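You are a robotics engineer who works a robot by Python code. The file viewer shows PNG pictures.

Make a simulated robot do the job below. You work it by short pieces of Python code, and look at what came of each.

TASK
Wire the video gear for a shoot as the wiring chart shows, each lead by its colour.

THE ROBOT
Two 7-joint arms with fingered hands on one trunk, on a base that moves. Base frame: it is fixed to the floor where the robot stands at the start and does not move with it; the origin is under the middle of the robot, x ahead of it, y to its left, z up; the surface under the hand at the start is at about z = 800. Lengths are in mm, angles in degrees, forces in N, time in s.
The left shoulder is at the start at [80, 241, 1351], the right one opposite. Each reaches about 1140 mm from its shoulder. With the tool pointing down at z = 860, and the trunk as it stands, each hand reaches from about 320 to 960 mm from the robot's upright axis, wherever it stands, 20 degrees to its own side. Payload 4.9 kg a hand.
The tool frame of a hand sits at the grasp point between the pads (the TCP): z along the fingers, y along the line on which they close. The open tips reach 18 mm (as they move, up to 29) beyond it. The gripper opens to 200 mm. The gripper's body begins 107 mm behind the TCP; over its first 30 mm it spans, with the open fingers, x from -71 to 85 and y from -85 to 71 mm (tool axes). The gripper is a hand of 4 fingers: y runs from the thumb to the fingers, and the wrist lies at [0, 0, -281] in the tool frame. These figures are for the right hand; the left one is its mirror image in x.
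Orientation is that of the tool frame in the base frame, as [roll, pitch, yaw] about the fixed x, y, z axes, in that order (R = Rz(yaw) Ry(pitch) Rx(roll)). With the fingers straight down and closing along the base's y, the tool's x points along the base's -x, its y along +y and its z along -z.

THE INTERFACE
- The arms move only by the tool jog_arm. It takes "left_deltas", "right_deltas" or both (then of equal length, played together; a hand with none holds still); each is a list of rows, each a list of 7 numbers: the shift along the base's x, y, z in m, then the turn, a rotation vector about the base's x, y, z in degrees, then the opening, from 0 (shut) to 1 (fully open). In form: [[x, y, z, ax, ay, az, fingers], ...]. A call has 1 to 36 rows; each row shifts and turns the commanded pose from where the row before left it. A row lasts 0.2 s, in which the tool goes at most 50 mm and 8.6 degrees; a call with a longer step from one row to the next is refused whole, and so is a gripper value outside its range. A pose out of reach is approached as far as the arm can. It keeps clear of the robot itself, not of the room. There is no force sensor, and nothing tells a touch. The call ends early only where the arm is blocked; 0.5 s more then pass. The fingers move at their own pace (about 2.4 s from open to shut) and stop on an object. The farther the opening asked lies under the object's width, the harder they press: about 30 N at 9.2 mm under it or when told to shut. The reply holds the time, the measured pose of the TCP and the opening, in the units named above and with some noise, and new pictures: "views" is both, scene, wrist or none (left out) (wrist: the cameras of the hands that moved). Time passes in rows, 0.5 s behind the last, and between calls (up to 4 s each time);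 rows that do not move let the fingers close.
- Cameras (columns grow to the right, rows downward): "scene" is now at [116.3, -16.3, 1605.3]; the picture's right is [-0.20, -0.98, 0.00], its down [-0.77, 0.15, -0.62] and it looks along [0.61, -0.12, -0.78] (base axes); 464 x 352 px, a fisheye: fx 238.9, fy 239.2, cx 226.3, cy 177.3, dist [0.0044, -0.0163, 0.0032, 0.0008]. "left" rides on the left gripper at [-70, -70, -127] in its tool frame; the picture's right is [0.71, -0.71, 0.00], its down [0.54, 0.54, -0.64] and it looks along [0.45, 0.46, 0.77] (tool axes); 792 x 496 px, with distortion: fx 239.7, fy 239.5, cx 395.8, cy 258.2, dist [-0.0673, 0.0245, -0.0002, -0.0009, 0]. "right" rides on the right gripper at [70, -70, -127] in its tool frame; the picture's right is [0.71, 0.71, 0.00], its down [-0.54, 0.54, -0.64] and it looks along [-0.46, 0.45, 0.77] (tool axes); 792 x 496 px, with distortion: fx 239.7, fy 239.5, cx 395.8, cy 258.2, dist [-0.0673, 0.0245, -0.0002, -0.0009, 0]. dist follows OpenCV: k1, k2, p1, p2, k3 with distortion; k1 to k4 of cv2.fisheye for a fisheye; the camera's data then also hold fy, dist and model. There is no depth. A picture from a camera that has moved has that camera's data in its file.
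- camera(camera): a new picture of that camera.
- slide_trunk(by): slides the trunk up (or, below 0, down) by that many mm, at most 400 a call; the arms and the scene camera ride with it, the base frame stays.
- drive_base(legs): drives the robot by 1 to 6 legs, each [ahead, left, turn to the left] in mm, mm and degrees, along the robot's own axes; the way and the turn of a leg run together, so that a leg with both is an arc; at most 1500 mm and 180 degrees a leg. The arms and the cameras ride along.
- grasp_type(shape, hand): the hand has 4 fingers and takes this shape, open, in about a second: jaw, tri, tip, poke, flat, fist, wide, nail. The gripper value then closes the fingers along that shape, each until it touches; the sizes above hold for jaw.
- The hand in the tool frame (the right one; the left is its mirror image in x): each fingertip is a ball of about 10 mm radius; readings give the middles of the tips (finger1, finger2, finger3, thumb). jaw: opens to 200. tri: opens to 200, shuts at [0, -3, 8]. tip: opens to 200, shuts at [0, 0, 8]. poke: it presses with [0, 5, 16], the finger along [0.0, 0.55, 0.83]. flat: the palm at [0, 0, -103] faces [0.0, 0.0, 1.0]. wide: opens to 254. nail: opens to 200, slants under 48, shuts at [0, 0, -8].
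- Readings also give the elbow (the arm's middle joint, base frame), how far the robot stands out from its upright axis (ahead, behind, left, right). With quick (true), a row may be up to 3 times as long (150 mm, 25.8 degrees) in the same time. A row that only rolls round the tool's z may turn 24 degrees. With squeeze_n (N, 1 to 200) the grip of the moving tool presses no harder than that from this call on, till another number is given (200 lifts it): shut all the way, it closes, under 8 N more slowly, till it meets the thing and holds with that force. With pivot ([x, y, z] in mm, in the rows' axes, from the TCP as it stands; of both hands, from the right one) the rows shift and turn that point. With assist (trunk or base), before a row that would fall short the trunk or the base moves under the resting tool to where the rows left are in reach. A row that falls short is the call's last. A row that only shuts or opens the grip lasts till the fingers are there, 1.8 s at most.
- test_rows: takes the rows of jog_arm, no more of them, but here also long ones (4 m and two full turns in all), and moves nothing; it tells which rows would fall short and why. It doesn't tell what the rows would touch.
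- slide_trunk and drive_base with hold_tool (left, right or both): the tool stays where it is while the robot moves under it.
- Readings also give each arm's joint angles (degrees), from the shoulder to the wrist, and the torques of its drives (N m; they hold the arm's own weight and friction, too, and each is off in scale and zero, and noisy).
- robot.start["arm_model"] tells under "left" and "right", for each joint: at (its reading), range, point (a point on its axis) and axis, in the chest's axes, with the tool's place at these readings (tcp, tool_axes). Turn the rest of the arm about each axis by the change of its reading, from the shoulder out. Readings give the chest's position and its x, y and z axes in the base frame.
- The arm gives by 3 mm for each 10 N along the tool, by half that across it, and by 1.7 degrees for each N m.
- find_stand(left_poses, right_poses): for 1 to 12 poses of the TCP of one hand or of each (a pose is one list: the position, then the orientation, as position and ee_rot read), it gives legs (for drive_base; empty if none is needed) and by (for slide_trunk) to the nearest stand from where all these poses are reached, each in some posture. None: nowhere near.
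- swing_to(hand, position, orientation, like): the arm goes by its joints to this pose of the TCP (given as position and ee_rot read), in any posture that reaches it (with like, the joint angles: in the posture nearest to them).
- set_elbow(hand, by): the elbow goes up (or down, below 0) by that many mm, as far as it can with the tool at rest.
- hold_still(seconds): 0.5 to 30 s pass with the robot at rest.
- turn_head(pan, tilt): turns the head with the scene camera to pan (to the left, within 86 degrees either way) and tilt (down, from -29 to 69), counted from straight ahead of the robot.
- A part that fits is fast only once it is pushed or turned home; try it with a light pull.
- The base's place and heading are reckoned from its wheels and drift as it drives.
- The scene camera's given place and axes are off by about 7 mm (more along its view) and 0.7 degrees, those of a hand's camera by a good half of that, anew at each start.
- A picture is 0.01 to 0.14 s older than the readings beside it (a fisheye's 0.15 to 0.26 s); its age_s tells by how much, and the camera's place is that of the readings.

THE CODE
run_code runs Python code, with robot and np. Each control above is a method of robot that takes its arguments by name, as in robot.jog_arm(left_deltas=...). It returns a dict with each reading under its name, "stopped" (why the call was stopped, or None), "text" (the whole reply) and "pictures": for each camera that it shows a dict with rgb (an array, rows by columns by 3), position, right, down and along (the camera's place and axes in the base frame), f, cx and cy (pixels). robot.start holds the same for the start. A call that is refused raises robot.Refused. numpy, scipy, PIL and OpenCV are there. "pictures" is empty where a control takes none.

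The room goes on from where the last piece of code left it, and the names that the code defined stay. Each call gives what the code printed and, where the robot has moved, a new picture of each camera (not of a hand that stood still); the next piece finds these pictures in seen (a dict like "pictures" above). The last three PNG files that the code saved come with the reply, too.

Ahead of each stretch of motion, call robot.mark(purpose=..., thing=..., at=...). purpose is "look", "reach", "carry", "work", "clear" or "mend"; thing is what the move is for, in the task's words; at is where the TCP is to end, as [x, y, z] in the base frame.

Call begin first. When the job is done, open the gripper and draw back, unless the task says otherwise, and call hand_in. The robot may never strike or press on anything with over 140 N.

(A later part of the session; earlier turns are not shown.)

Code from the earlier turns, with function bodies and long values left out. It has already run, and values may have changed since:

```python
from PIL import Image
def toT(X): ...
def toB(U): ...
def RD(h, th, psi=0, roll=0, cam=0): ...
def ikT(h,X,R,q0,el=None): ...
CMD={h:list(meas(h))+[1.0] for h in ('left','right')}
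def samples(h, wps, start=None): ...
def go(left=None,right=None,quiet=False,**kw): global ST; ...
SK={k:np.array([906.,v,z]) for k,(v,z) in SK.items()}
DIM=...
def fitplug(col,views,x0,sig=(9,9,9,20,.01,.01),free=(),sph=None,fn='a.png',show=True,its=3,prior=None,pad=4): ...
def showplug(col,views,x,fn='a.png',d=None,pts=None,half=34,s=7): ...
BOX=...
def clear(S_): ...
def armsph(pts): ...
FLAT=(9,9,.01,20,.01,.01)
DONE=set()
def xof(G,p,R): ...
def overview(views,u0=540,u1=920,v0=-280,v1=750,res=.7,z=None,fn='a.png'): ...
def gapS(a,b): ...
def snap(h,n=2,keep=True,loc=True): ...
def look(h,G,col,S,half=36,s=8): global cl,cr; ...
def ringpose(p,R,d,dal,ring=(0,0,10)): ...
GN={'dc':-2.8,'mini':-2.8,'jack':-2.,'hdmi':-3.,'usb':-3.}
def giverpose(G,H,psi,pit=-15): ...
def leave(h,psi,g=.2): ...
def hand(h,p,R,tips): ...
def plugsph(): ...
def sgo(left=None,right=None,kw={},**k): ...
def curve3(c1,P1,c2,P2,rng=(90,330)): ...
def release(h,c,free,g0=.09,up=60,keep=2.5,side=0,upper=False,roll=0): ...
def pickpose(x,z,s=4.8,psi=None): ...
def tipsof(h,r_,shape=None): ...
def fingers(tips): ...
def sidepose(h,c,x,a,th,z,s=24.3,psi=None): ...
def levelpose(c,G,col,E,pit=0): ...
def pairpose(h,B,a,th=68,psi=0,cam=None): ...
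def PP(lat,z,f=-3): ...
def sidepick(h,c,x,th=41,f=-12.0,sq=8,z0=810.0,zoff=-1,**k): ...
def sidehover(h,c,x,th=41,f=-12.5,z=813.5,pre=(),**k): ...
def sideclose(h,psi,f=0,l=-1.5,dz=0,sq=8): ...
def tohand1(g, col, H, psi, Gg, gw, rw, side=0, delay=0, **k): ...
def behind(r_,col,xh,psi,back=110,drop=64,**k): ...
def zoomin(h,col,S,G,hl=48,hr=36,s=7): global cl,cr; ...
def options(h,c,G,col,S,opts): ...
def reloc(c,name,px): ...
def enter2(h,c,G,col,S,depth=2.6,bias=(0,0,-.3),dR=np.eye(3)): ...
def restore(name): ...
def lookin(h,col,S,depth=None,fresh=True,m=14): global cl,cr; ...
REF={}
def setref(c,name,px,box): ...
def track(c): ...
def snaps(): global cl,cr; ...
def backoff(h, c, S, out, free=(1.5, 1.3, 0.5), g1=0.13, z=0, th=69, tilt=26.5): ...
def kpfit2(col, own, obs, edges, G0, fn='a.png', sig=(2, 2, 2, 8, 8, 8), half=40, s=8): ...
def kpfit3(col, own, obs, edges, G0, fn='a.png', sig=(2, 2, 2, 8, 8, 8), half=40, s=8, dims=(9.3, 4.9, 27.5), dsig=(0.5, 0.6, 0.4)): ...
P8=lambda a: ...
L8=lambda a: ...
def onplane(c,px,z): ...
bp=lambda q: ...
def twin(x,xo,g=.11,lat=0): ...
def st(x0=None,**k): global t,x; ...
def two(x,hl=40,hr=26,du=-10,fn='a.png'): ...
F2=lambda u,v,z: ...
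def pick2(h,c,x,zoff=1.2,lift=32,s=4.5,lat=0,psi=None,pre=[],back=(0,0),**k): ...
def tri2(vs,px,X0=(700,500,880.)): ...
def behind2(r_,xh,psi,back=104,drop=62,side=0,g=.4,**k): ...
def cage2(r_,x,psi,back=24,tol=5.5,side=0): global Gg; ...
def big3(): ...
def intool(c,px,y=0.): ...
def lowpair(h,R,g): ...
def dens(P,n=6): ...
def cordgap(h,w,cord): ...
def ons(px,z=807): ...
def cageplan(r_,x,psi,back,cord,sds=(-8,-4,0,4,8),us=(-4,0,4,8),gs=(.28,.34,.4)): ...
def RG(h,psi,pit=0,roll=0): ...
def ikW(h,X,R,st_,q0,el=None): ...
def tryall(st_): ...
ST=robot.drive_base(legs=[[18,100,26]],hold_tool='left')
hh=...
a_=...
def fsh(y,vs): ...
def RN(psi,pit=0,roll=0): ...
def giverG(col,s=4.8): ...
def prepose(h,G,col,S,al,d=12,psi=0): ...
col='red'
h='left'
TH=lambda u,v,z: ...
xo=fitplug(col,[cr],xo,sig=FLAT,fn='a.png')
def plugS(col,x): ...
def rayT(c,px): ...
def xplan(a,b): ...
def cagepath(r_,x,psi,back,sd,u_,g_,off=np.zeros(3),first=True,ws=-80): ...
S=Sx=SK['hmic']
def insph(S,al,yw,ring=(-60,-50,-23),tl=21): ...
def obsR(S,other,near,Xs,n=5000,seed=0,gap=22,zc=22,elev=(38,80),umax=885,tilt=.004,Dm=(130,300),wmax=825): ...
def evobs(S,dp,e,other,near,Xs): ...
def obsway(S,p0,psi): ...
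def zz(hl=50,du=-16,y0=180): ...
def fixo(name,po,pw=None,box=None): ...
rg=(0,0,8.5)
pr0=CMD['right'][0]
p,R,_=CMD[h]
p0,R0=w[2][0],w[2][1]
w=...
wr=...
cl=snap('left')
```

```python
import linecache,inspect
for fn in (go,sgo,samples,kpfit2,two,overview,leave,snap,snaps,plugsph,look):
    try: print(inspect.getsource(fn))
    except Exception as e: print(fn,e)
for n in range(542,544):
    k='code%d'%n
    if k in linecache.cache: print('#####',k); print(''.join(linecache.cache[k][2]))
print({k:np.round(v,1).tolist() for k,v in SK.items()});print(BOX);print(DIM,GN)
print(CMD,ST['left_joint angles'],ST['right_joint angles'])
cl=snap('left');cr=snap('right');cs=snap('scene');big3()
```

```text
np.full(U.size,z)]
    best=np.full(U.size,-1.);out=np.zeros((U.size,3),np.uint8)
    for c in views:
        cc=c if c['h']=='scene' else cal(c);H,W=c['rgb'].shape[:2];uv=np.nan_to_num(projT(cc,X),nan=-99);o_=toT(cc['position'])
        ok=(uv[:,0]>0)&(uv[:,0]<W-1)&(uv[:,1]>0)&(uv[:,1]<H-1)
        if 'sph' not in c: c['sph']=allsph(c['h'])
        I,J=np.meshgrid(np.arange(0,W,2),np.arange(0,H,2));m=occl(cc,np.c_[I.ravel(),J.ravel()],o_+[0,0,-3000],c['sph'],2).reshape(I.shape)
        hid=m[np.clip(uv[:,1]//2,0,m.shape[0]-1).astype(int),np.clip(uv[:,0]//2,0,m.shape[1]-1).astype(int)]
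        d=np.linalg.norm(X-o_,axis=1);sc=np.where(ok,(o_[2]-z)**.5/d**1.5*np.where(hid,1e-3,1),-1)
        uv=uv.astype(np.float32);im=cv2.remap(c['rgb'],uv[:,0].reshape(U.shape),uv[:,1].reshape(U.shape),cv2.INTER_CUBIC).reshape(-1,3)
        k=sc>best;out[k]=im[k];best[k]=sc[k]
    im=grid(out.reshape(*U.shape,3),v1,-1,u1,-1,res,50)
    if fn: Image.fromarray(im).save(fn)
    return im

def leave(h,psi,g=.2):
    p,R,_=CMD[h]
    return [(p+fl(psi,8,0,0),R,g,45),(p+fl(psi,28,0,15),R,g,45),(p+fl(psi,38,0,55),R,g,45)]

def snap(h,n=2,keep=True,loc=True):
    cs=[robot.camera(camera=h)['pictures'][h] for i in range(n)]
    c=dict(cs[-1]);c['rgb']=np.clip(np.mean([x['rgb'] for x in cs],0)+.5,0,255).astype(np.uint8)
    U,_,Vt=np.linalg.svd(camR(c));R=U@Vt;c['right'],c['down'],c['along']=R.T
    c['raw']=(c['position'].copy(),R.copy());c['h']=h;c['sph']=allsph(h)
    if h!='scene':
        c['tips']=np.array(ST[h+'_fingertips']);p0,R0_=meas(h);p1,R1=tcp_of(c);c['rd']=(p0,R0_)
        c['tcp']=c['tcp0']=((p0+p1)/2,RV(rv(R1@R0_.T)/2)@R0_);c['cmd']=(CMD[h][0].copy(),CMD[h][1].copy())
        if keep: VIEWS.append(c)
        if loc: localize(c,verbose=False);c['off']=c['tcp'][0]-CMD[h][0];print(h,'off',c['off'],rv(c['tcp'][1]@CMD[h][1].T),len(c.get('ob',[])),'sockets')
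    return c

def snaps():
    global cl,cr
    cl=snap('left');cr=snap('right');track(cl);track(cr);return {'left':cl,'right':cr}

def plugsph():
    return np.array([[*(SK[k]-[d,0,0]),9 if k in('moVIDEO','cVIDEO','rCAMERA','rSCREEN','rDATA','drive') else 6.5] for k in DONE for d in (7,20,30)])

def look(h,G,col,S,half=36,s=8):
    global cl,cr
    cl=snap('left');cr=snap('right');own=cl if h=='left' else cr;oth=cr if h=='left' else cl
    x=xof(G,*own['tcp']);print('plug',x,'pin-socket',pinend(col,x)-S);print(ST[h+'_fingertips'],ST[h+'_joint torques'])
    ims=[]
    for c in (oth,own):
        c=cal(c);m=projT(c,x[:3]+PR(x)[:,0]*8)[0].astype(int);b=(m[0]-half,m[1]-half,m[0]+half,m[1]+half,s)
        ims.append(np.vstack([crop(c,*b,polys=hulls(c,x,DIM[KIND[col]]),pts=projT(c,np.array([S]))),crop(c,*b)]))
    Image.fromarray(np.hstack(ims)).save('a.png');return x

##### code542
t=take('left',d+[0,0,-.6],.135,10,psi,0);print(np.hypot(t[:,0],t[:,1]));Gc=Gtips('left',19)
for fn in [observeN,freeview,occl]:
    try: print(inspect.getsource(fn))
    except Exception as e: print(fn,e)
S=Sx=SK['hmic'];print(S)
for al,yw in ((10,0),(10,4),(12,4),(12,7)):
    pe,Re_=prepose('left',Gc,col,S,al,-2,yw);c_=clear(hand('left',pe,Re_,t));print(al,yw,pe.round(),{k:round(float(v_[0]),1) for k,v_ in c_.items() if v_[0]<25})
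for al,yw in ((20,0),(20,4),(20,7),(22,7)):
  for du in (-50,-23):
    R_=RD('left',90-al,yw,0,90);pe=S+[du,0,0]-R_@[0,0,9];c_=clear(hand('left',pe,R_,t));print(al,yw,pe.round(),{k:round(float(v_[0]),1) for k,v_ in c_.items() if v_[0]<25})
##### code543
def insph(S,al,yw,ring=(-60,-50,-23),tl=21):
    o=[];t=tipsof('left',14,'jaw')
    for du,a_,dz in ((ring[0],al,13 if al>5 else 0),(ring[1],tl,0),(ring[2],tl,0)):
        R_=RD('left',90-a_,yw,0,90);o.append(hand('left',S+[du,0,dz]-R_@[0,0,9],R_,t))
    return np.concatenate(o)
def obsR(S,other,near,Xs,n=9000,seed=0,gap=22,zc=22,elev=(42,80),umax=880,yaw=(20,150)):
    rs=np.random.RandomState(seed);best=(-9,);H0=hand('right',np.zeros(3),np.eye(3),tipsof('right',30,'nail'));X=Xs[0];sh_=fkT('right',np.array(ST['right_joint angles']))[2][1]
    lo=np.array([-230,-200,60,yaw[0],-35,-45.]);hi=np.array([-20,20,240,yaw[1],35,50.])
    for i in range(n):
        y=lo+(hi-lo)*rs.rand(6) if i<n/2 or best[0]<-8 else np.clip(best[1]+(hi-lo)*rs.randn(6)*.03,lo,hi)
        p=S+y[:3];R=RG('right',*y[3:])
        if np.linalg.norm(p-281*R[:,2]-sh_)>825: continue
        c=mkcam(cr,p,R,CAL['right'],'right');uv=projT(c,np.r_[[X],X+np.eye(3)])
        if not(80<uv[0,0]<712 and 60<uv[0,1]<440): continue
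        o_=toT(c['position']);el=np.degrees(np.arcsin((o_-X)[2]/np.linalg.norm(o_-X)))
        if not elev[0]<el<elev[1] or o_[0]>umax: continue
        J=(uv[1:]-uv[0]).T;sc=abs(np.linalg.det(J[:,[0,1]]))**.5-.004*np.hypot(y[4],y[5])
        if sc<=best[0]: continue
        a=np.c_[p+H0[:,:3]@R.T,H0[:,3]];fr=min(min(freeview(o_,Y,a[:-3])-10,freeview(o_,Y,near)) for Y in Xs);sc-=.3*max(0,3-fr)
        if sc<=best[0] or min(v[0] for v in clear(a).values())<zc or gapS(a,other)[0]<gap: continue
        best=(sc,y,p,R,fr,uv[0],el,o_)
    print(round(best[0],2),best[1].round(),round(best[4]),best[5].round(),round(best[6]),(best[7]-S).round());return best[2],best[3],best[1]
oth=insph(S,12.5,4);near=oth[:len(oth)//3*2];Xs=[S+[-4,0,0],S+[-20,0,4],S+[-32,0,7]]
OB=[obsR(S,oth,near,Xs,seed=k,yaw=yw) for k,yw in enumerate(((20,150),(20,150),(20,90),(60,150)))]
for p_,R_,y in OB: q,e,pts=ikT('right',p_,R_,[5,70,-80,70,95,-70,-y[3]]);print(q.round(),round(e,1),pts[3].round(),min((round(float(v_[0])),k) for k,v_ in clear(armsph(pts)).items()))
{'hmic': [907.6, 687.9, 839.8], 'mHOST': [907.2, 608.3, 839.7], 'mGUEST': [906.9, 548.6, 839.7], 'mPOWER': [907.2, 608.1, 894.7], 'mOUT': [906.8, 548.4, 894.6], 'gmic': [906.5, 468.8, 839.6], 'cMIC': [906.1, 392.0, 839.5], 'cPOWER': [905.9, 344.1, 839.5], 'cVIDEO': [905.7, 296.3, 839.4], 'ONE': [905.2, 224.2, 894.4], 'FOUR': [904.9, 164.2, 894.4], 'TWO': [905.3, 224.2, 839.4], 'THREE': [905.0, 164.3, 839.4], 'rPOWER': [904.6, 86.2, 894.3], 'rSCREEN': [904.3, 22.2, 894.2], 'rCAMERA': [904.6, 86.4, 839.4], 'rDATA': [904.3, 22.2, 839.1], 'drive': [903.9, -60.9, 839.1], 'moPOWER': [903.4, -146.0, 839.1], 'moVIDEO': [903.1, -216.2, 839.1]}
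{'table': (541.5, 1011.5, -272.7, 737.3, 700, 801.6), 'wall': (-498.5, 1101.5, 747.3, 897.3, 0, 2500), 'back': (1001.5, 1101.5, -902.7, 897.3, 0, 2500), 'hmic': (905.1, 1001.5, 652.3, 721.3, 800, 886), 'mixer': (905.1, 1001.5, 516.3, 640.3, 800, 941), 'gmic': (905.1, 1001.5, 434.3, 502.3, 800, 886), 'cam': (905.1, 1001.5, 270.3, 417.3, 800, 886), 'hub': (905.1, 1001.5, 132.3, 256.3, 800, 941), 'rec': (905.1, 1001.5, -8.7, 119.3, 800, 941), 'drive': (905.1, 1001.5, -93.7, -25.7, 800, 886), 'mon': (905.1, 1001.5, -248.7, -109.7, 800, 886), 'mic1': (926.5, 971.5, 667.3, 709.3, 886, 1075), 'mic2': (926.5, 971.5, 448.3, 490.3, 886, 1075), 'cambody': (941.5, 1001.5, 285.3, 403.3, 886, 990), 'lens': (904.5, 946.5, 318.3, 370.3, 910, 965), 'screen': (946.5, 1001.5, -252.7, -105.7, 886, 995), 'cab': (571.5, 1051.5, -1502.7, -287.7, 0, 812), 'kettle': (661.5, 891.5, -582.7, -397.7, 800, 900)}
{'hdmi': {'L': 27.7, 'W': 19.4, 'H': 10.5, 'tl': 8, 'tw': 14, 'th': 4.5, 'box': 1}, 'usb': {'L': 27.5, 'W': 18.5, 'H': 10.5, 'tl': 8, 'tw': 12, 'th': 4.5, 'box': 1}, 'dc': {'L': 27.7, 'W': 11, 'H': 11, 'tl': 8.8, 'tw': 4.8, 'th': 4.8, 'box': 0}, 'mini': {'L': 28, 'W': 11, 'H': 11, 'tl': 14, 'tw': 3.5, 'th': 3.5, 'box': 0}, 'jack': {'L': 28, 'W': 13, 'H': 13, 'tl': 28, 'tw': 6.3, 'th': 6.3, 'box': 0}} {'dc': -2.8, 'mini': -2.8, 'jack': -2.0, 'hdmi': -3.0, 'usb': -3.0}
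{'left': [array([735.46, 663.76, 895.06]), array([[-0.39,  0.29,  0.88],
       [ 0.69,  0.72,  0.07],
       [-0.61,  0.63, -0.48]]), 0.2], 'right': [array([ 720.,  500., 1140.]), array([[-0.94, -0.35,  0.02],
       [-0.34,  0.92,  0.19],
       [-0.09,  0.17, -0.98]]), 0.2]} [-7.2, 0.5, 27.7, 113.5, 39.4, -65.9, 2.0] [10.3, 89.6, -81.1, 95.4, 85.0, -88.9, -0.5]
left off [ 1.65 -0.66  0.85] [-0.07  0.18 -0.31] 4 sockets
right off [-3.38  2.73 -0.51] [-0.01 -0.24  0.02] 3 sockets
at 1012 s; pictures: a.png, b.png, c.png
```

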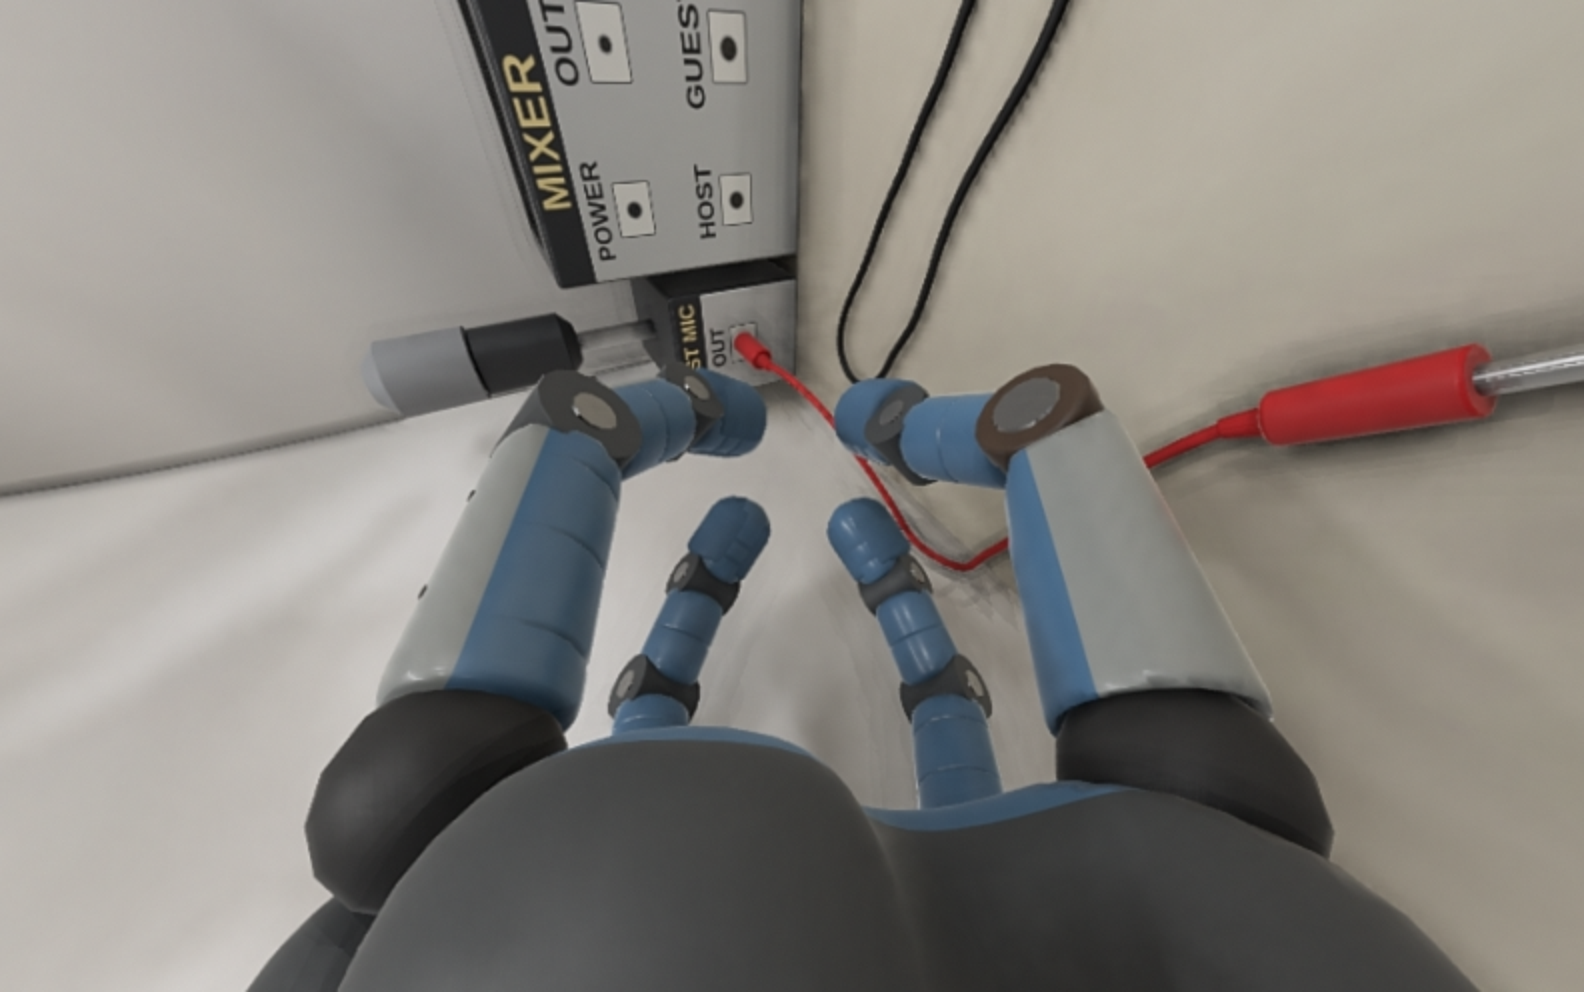

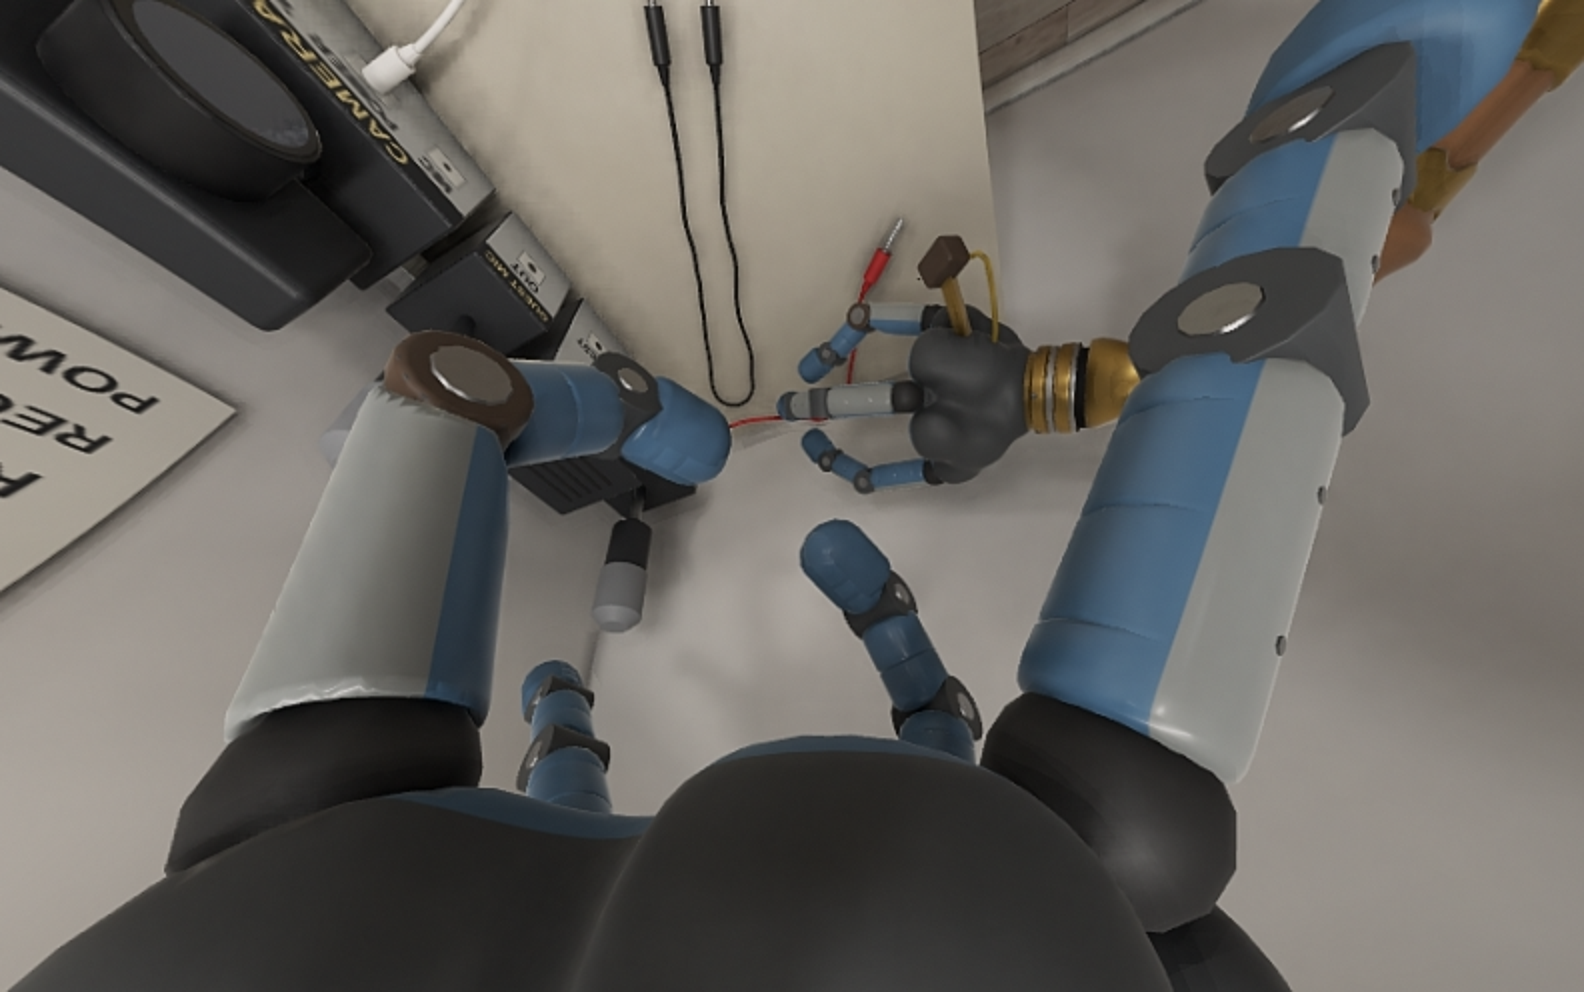

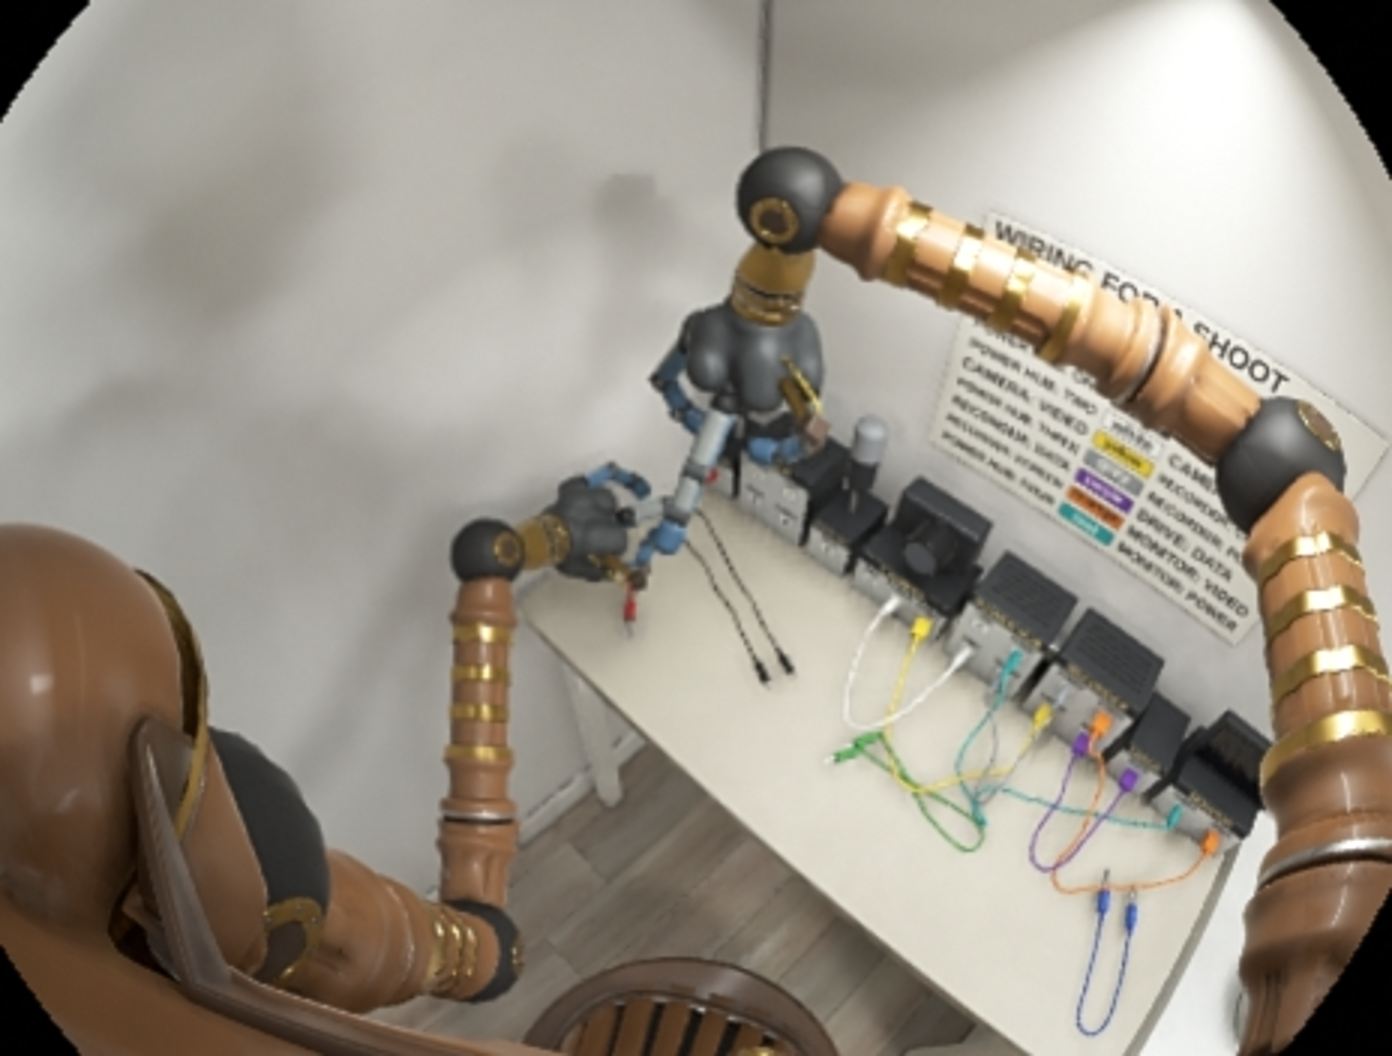

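```python
print(onplane(cl,(690,197),808.2),onplane(cr,(439,132),808.2),onplane(cl,(790,185),808.2),onplane(cr,(450,110),808.2))
a_=onplane(cl,(690,197),808.2);b_=onplane(cl,(790,185),808.2);hh=np.degrees(np.arctan2(*(b_-a_)[[1,0]]))
xo=fitplug(col,[cl,cr],[*a_[:2],808.2,hh,0,0],sig=FLAT,fn='a.png');print(xo)
for ps in (xo[3],xo[3]+10,xo[3]-10):
    pk,Rk=pickpose(xo,801.7,5,ps);q,e,pts=ikT('right',pk,Rk,[10,70,-80,70,85,-70,-ps+24]);a=np.r_[hand('right',pk,Rk,tipsof('right',23)),armsph(pts)]
    print(round(ps),q.round(),round(e,1),{k:round(float(v_[0]),1) for k,v_ in clear(a).items() if v_[0]<40},(pk+tipsof('right',23)@Rk.T).round().tolist())
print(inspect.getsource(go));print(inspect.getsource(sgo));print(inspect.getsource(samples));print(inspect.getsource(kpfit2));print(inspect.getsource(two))
print([ (j['range']) for j in robot.start['arm_model']['right']['joints']] if 'joints' in robot.start['arm_model']['right'] else robot.start['arm_model']['right'])
```

```text
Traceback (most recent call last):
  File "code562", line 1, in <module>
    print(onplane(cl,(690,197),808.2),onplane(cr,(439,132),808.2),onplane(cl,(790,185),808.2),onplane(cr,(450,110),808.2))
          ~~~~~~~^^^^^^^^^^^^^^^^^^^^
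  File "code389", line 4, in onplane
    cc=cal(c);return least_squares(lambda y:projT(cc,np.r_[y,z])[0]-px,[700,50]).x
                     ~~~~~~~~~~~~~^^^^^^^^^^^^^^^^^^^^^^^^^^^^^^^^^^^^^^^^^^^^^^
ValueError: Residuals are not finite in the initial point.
at 1012 s; pictures: none, as the robot has not moved
```

```python
def onplane(c,px,z):
    o_,d_=rayT(c,px);return (o_+d_*(z-o_[2])/d_[2])[:2]
print(onplane(cl,(690,197),808.2),onplane(cr,(439,132),808.2),onplane(cl,(790,185),808.2),onplane(cr,(450,110),808.2))
a_=onplane(cl,(690,197),808.2);b_=onplane(cl,(790,185),808.2);hh=np.degrees(np.arctan2(*(b_-a_)[[1,0]]))
xo=fitplug(col,[cl,cr],[*a_[:2],808.2,hh,0,0],sig=FLAT,fn='a.png');print(xo)
for ps in (xo[3],xo[3]+10,xo[3]-10):
    pk,Rk=pickpose(xo,801.7,5,ps);q,e,pts=ikT('right',pk,Rk,[10,70,-80,70,85,-70,-ps+24]);a=np.r_[hand('right',pk,Rk,tipsof('right',23)),armsph(pts)]
    print(round(ps),q.round(),round(e,1),{k:round(float(v_[0]),1) for k,v_ in clear(a).items() if v_[0]<40},(pk+tipsof('right',23)@Rk.T).round().tolist())
print(robot.start['arm_model']['right'])
```

```text
[649.03 604.4 ] [648.53 606.16] [634.42 594.07] [620.73 578.46]
[ 651.96  608.07  808.2  -136.82   -0.     -0.  ]
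-137 [-16.  66. -86.  55.  68. -80. 145.] 0.0 {'table': -1.9, 'wall': 21.4} [[751.0, 701.0, 813.0], [661.0, 585.0, 810.0], [540.0, 503.0, 813.0], [630.0, 619.0, 810.0]]
-127 [-16.  66. -86.  55.  68. -80. 135.] 0.0 {'table': -1.9, 'wall': 19.2} [[732.0, 718.0, 813.0], [664.0, 588.0, 810.0], [559.0, 486.0, 813.0], [627.0, 616.0, 810.0]]
-147 [-16.  66. -86.  55.  68. -80. 155.] 0.0 {'table': -1.9, 'wall': 23.5} [[767.0, 681.0, 813.0], [658.0, 583.0, 810.0], [524.0, 523.0, 813.0], [633.0, 621.0, 810.0]]
{'at': [62.43, 80.9, -66.18, 116.67, 92.19, -115.2, -37.23], 'range': [[-107.0, 107.0], [-66.0, 124.0], [-147.0, 147.0], [2.0, 147.0], [-164.0, 164.0], [-115.0, 115.0], [-172.0, 172.0]], 'point': [[73.6, -240.4, 110.9], [74.1, -240.5, 0.6], [135.5, -357.9, -20.4], [313.5, -616.7, -52.5], [417.9, -547.1, 6.0], [570.6, -344.7, 126.5], [571.1, -344.8, 56.5]], 'axis': [[0.0044, -0.0003, -1.0], [-0.8864, -0.4628, -0.0037], [0.4577, -0.8753, -0.1559], [-0.2949, -0.3149, 0.9021], [0.544, 0.7208, 0.4294], [0.7962, -0.6049, 0.0068], [0.0078, -0.0009, -1.0]], 'slides': [False, False, False, False, False, False, False], 'tcp': [572.8, -345.0, -154.2], 'tool_axes': [[-1.0, 0.0, -0.0078], [0.0, 1.0, -0.0009], [0.0078, -0.0009, -1.0]]}
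at 1012 s; pictures: a.png
```

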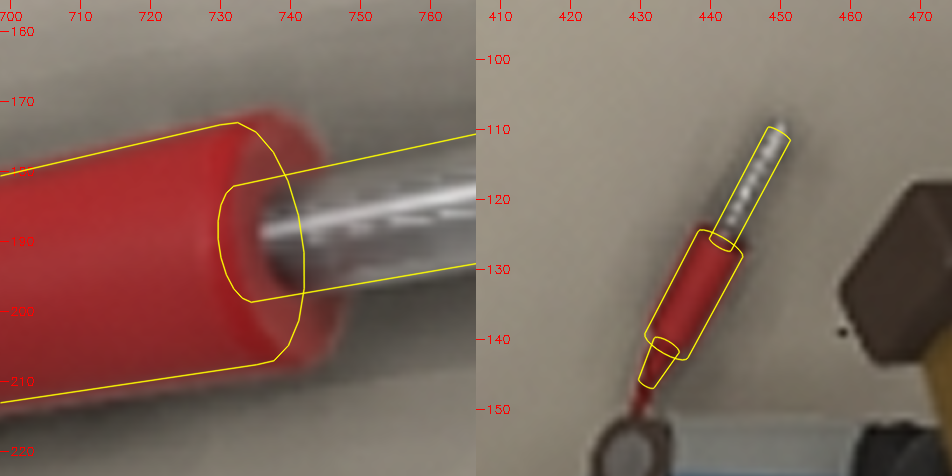

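```python
pk,Rk=pickpose(xo,801.7,5,-147);qk,e,pts=ikT('right',pk,Rk,[10,70,-80,70,85,-70,160]);AR=[np.r_[hand('right',pk+[0,0,dz],Rk,tipsof('right',23)),armsph(pts)] for dz in (0,40,100)]
for P_,th,ps in (((490,630,975),78,0),((480,600,975),78,5),((500,640,1000),74,10),((470,560,965),76,8),((520,650,985),70,20),((600,380,965),76,4),((640,360,965),76,4)):
    R_=RD('left',th,ps,0,90);q,e,pts=ikT('left',np.array(P_,float),R_,ST['left_joint angles']);a=np.r_[hand('left',np.array(P_,float),R_,tipsof('left',40,'jaw')),armsph(pts)]
    print(P_,th,ps,q.round(),round(e,1),pts[3].round(),{k:round(float(v_[0]),1) for k,v_ in clear(a).items() if v_[0]<60},[gapS(a,b)[0] for b in AR])
Gg=(np.array([7.5,0,-5.]),giverG(col)[1])
for H in ((776,575,1012),(770,590,992),(765,605,985),(755,610,970),(745,615,955)):
    pg,Rg=giverpose(Gg,np.array(H,float),8);q,e,pts=ikT('right',pg,Rg,[5,70,-80,70,95,-70,10]);a=np.r_[hand('right',pg,Rg,tipsof('right',23)),armsph(pts)]
    print(H,q.round(),round(e,1),{k:round(float(v_[0]),1) for k,v_ in clear(a).items() if v_[0]<60},np.linalg.norm(np.array(H)+[-24,-3,6]-SK['hmic']+[39,0,0]).round())
Y=[onplane(cl,px,803.3) for px in ((600,218),(572,233),(502,272),(482,283),(460,272))];print(np.round(Y))
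print(curve3(cr,[(366,212),(378,209),(388,208),(410,210),(425,185)],cl,[(385,182),(400,193),(415,210),(430,230),(450,262),(465,277),(482,283),(502,272),(572,233),(610,215)],rng=(250,600)).round(1))
```

```text
(490, 630, 975) 78 0 [  9. -24.  37. 130.  83. -70. -18.] 0.0 [ 42. 268. 927.] {'wall': 53.4} [np.float64(81.9), np.float64(70.5), np.float64(60.4)]
(480, 600, 975) 78 5 [ 12. -32.  30. 136.  81. -60. -17.] 0.0 [  4. 223. 951.] {} [np.float64(84.5), np.float64(61.1), np.float64(43.2)]
(500, 640, 1000) 74 10 [  6. -26.  35. 139.  68. -61.  -2.] 0.0 [ 24. 266. 934.] {'wall': 49.1} [np.float64(79.2), np.float64(71.6), np.float64(58.6)]
(470, 560, 965) 76 8 [ 17. -39.  22. 140.  76. -56. -18.] 0.0 [-16. 172. 978.] {} [np.float64(81.2), np.float64(59.2), np.float64(33.4)]
(520, 650, 985) 70 20 [  2. -27.  29. 141.  47. -53.  14.] 0.0 [ 15. 267. 937.] {'wall': 44.8} [np.float64(56.1), np.float64(47.8), np.float64(40.5)]
(600, 380, 965) 76 4 [  7. -42. -10. 143.  35. -34.   3.] 0.0 [-44. 183. 990.] {} [np.float64(67.3), np.float64(67.3), np.float64(67.3)]
(640, 360, 965) 76 4 [ -5. -35.  -9. 140.  13. -31.  27.] 0.0 [-30. 248. 961.] {} [np.float64(50.5), np.float64(50.5), np.float64(50.5)]
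(776, 575, 1012) [-12.  84. -88.  39.  99. -92. -22.] 0.0 {'mixer': 27.8} 243.0
(770, 590, 992) [-16.  83. -88.  32.  98. -91. -25.] 0.0 {'mixer': 7.8, 'mic1': 46.2} 224.0
(765, 605, 985) [-22.  82. -85.  21.  96. -92. -30.] 0.0 {'wall': 54.2, 'mixer': 0.8, 'mic1': 33.2} 216.0
(755, 610, 970) [-23.  81. -84.  20.  94. -91. -30.] 0.0 {'wall': 49.2, 'hmic': 45.3, 'mixer': -7.4, 'mic1': 33.7} 210.0
(745, 615, 955) [-25.  80. -83.  17.  94. -90. -31.] 0.0 {'wall': 44.2, 'hmic': 31.4, 'mixer': 2.6, 'mic1': 36.4} 206.0
[[673. 630.]
 [681. 646.]
 [713. 712.]
 [727. 742.]
 [758. 755.]]
[[846.3 692.5 832.1   0.2]
 [819.2 697.5 831.4   0.1]
 [799.7 708.  827.3   0.1]
 [763.4 755.2 802.6   0.2]
 [700.5 645.6 888.    0.1]]
at 1012 s; pictures: none, as the robot has not moved
```

```python
o_=np.array([2.8,-2,1.]);ph,Rk=pickpose(xo,838,5,-147)
wl=[((690,655,935),RD('left',68,4,0,90),.25,26,5),((600,645,975),RD('left',74,6,0,90),.3,32,5),((500,632,982),RD('left',77,6,0,90),.3,32,5)]
wr=[((690,520,1130),RN(-35,0,0),.12,30,8.3),((660,550,1075),RN(-100,0,0),.12,30,8.3),((648,585,960),RN(-140,0,0),.12,30,8.3),(ph+o_+[0,0,35],Rk,.12,26,8),(ph+o_,Rk,.12,14)]
robot.mark(purpose='reach',thing='second red plug',at=toB(ph).tolist())
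sgo(left=wl,right=wr,v=True,hands=12);cr=snap('right',3);cl=snap('left')
xo=fitplug(col,[cr],xo,sig=FLAT,fn='a.png');print(xo,ST['right_fingertips'],ST['right_joint angles'],ST['left_joint angles'])
Image.fromarray(cr['rgb']).resize((1584,992),Image.BICUBIC).save('b.png');Image.fromarray(cl['rgb']).resize((1584,992),Image.BICUBIC).save('c.png')
```

```text
{} 27 rows
left [ -7. -20.   1. 115.  42. -80. -18.   0.] [ 53.  -1.  30. 134.  72. -61.   2.   0.]
right [ -25.   89. -138.   60.   85.  -98.    6.    0.] [  9.  94. -81.  93. 124. -53. 158.   0.]
left pos [499.23 632.33 983.3 ] err [-0.77  0.33  1.3 ] rot [-0.12  0.2  -0.2 ] gap 59.2 q [  2.2 -28.3  37.7 135.2  77.2 -59.1 -10.3] el [  7.98 269.21 937.8 ]
right pos [645.88 600.52 839.8 ] err [-2.43  0.5   0.8 ] rot [-0.28  0.06  0.1 ] gap 24.8 q [-14.2  72.2 -92.3  60.9  75.3 -79.6 158.9] el [ 685.56  196.56 1210.3 ]
right off [-3.57  0.42 -0.94] [-0.28  0.09  0.04] 1 sockets
left off [-1.01 -0.36  0.82] [-0.18  0.27 -0.26] 1 sockets
[ 651.25  609.02  808.2  -136.48   -0.     -0.  ] [[145.5, 0.6, -13.0], [-0.5, 20.8, -8.1], [-146.1, -0.1, -12.6], [0.4, -22.5, -8.2]] [-14.2, 72.2, -92.3, 60.9, 75.3, -79.6, 158.9] [2.2, -28.3, 37.7, 135.2, 77.2, -59.1, -10.3]
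at 1018 s; pictures: scene, right, left, a.png, b.png, c.png
```

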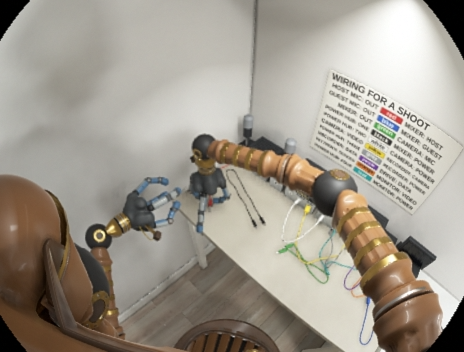

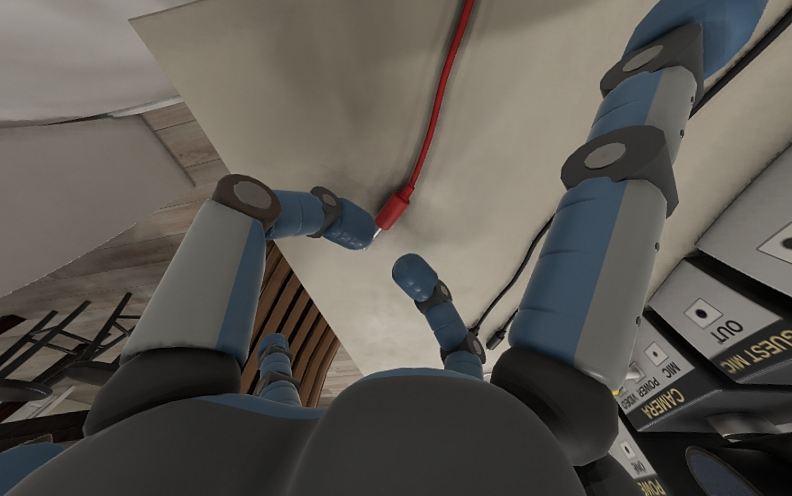

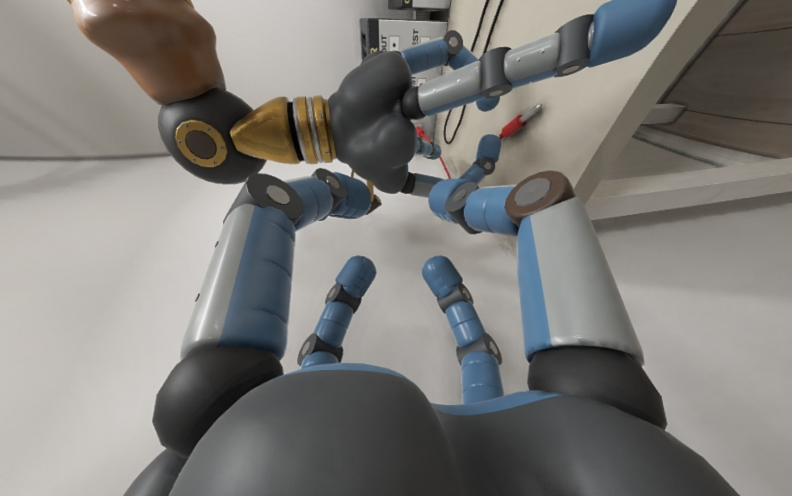

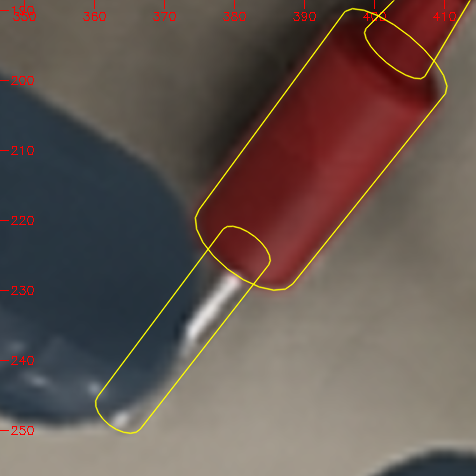

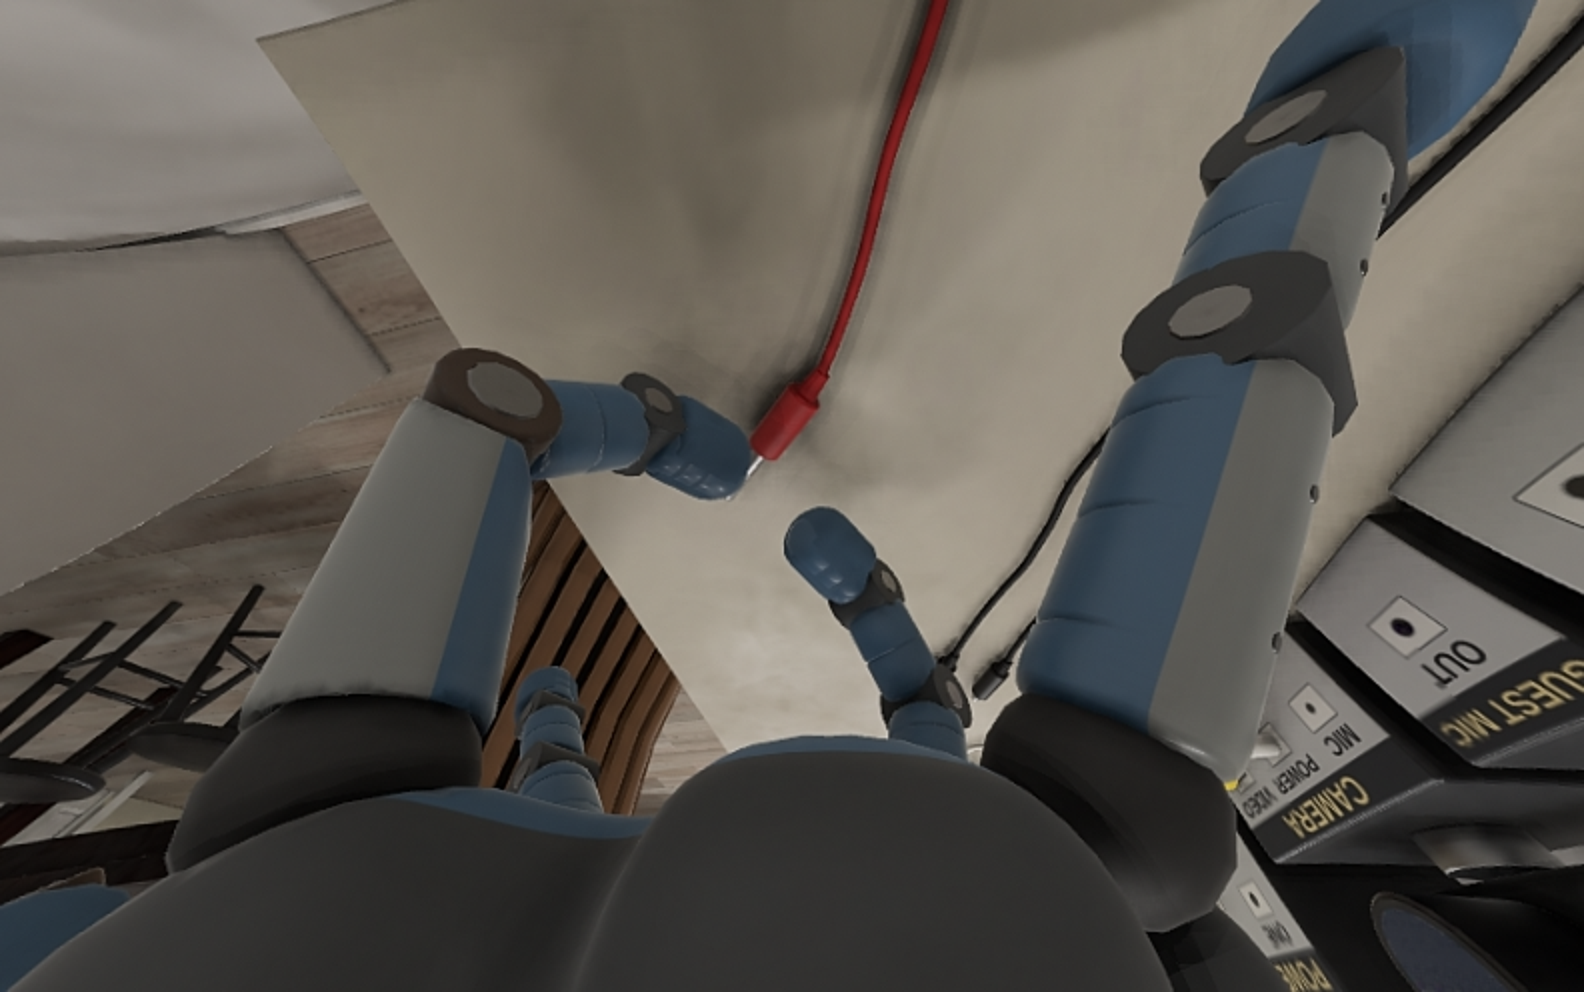

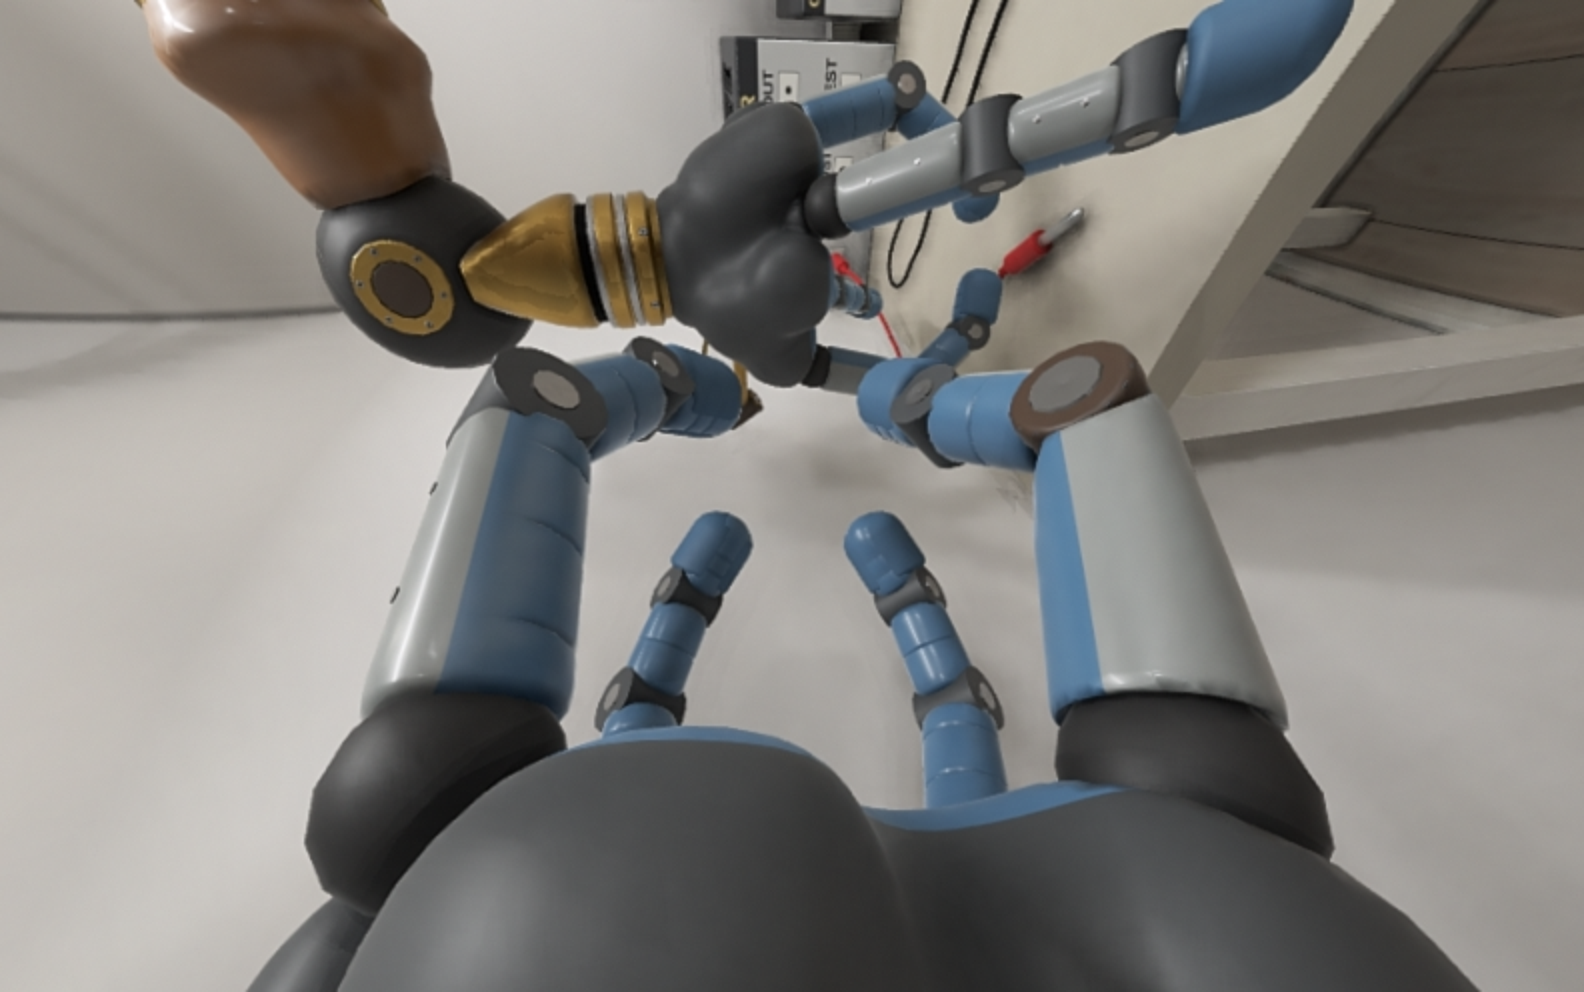

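```python
gp=pick2('right',cr,xo,zoff=.5,s=5.3,psi=-141)
cr=snap('right');cl=snap('left');Gg=(np.array([7.5,0,-5.]),giverG(col)[1]);showplug(col,[cr,cl],xof(Gg,*cr['tcp']),fn='b.png',half=45,s=8)
```

```text
{'r:table': (-2.5, 4, 18), 'r:wall': (21.9, 4, 80)} 5 rows
gap 10.4 [[121.9, -0.8, 4.1], [-0.9, 14.4, -8.6], [-121.3, 0.7, 3.0], [0.4, -14.5, -8.3]]
right off [-3.97  2.01 -2.85] [-0.17  0.29  0.27] 2 sockets
left off [-1.12 -0.22  0.75] [-0.17  0.28 -0.26] 2 sockets
at 1022 s; pictures: scene, right, b.png
```

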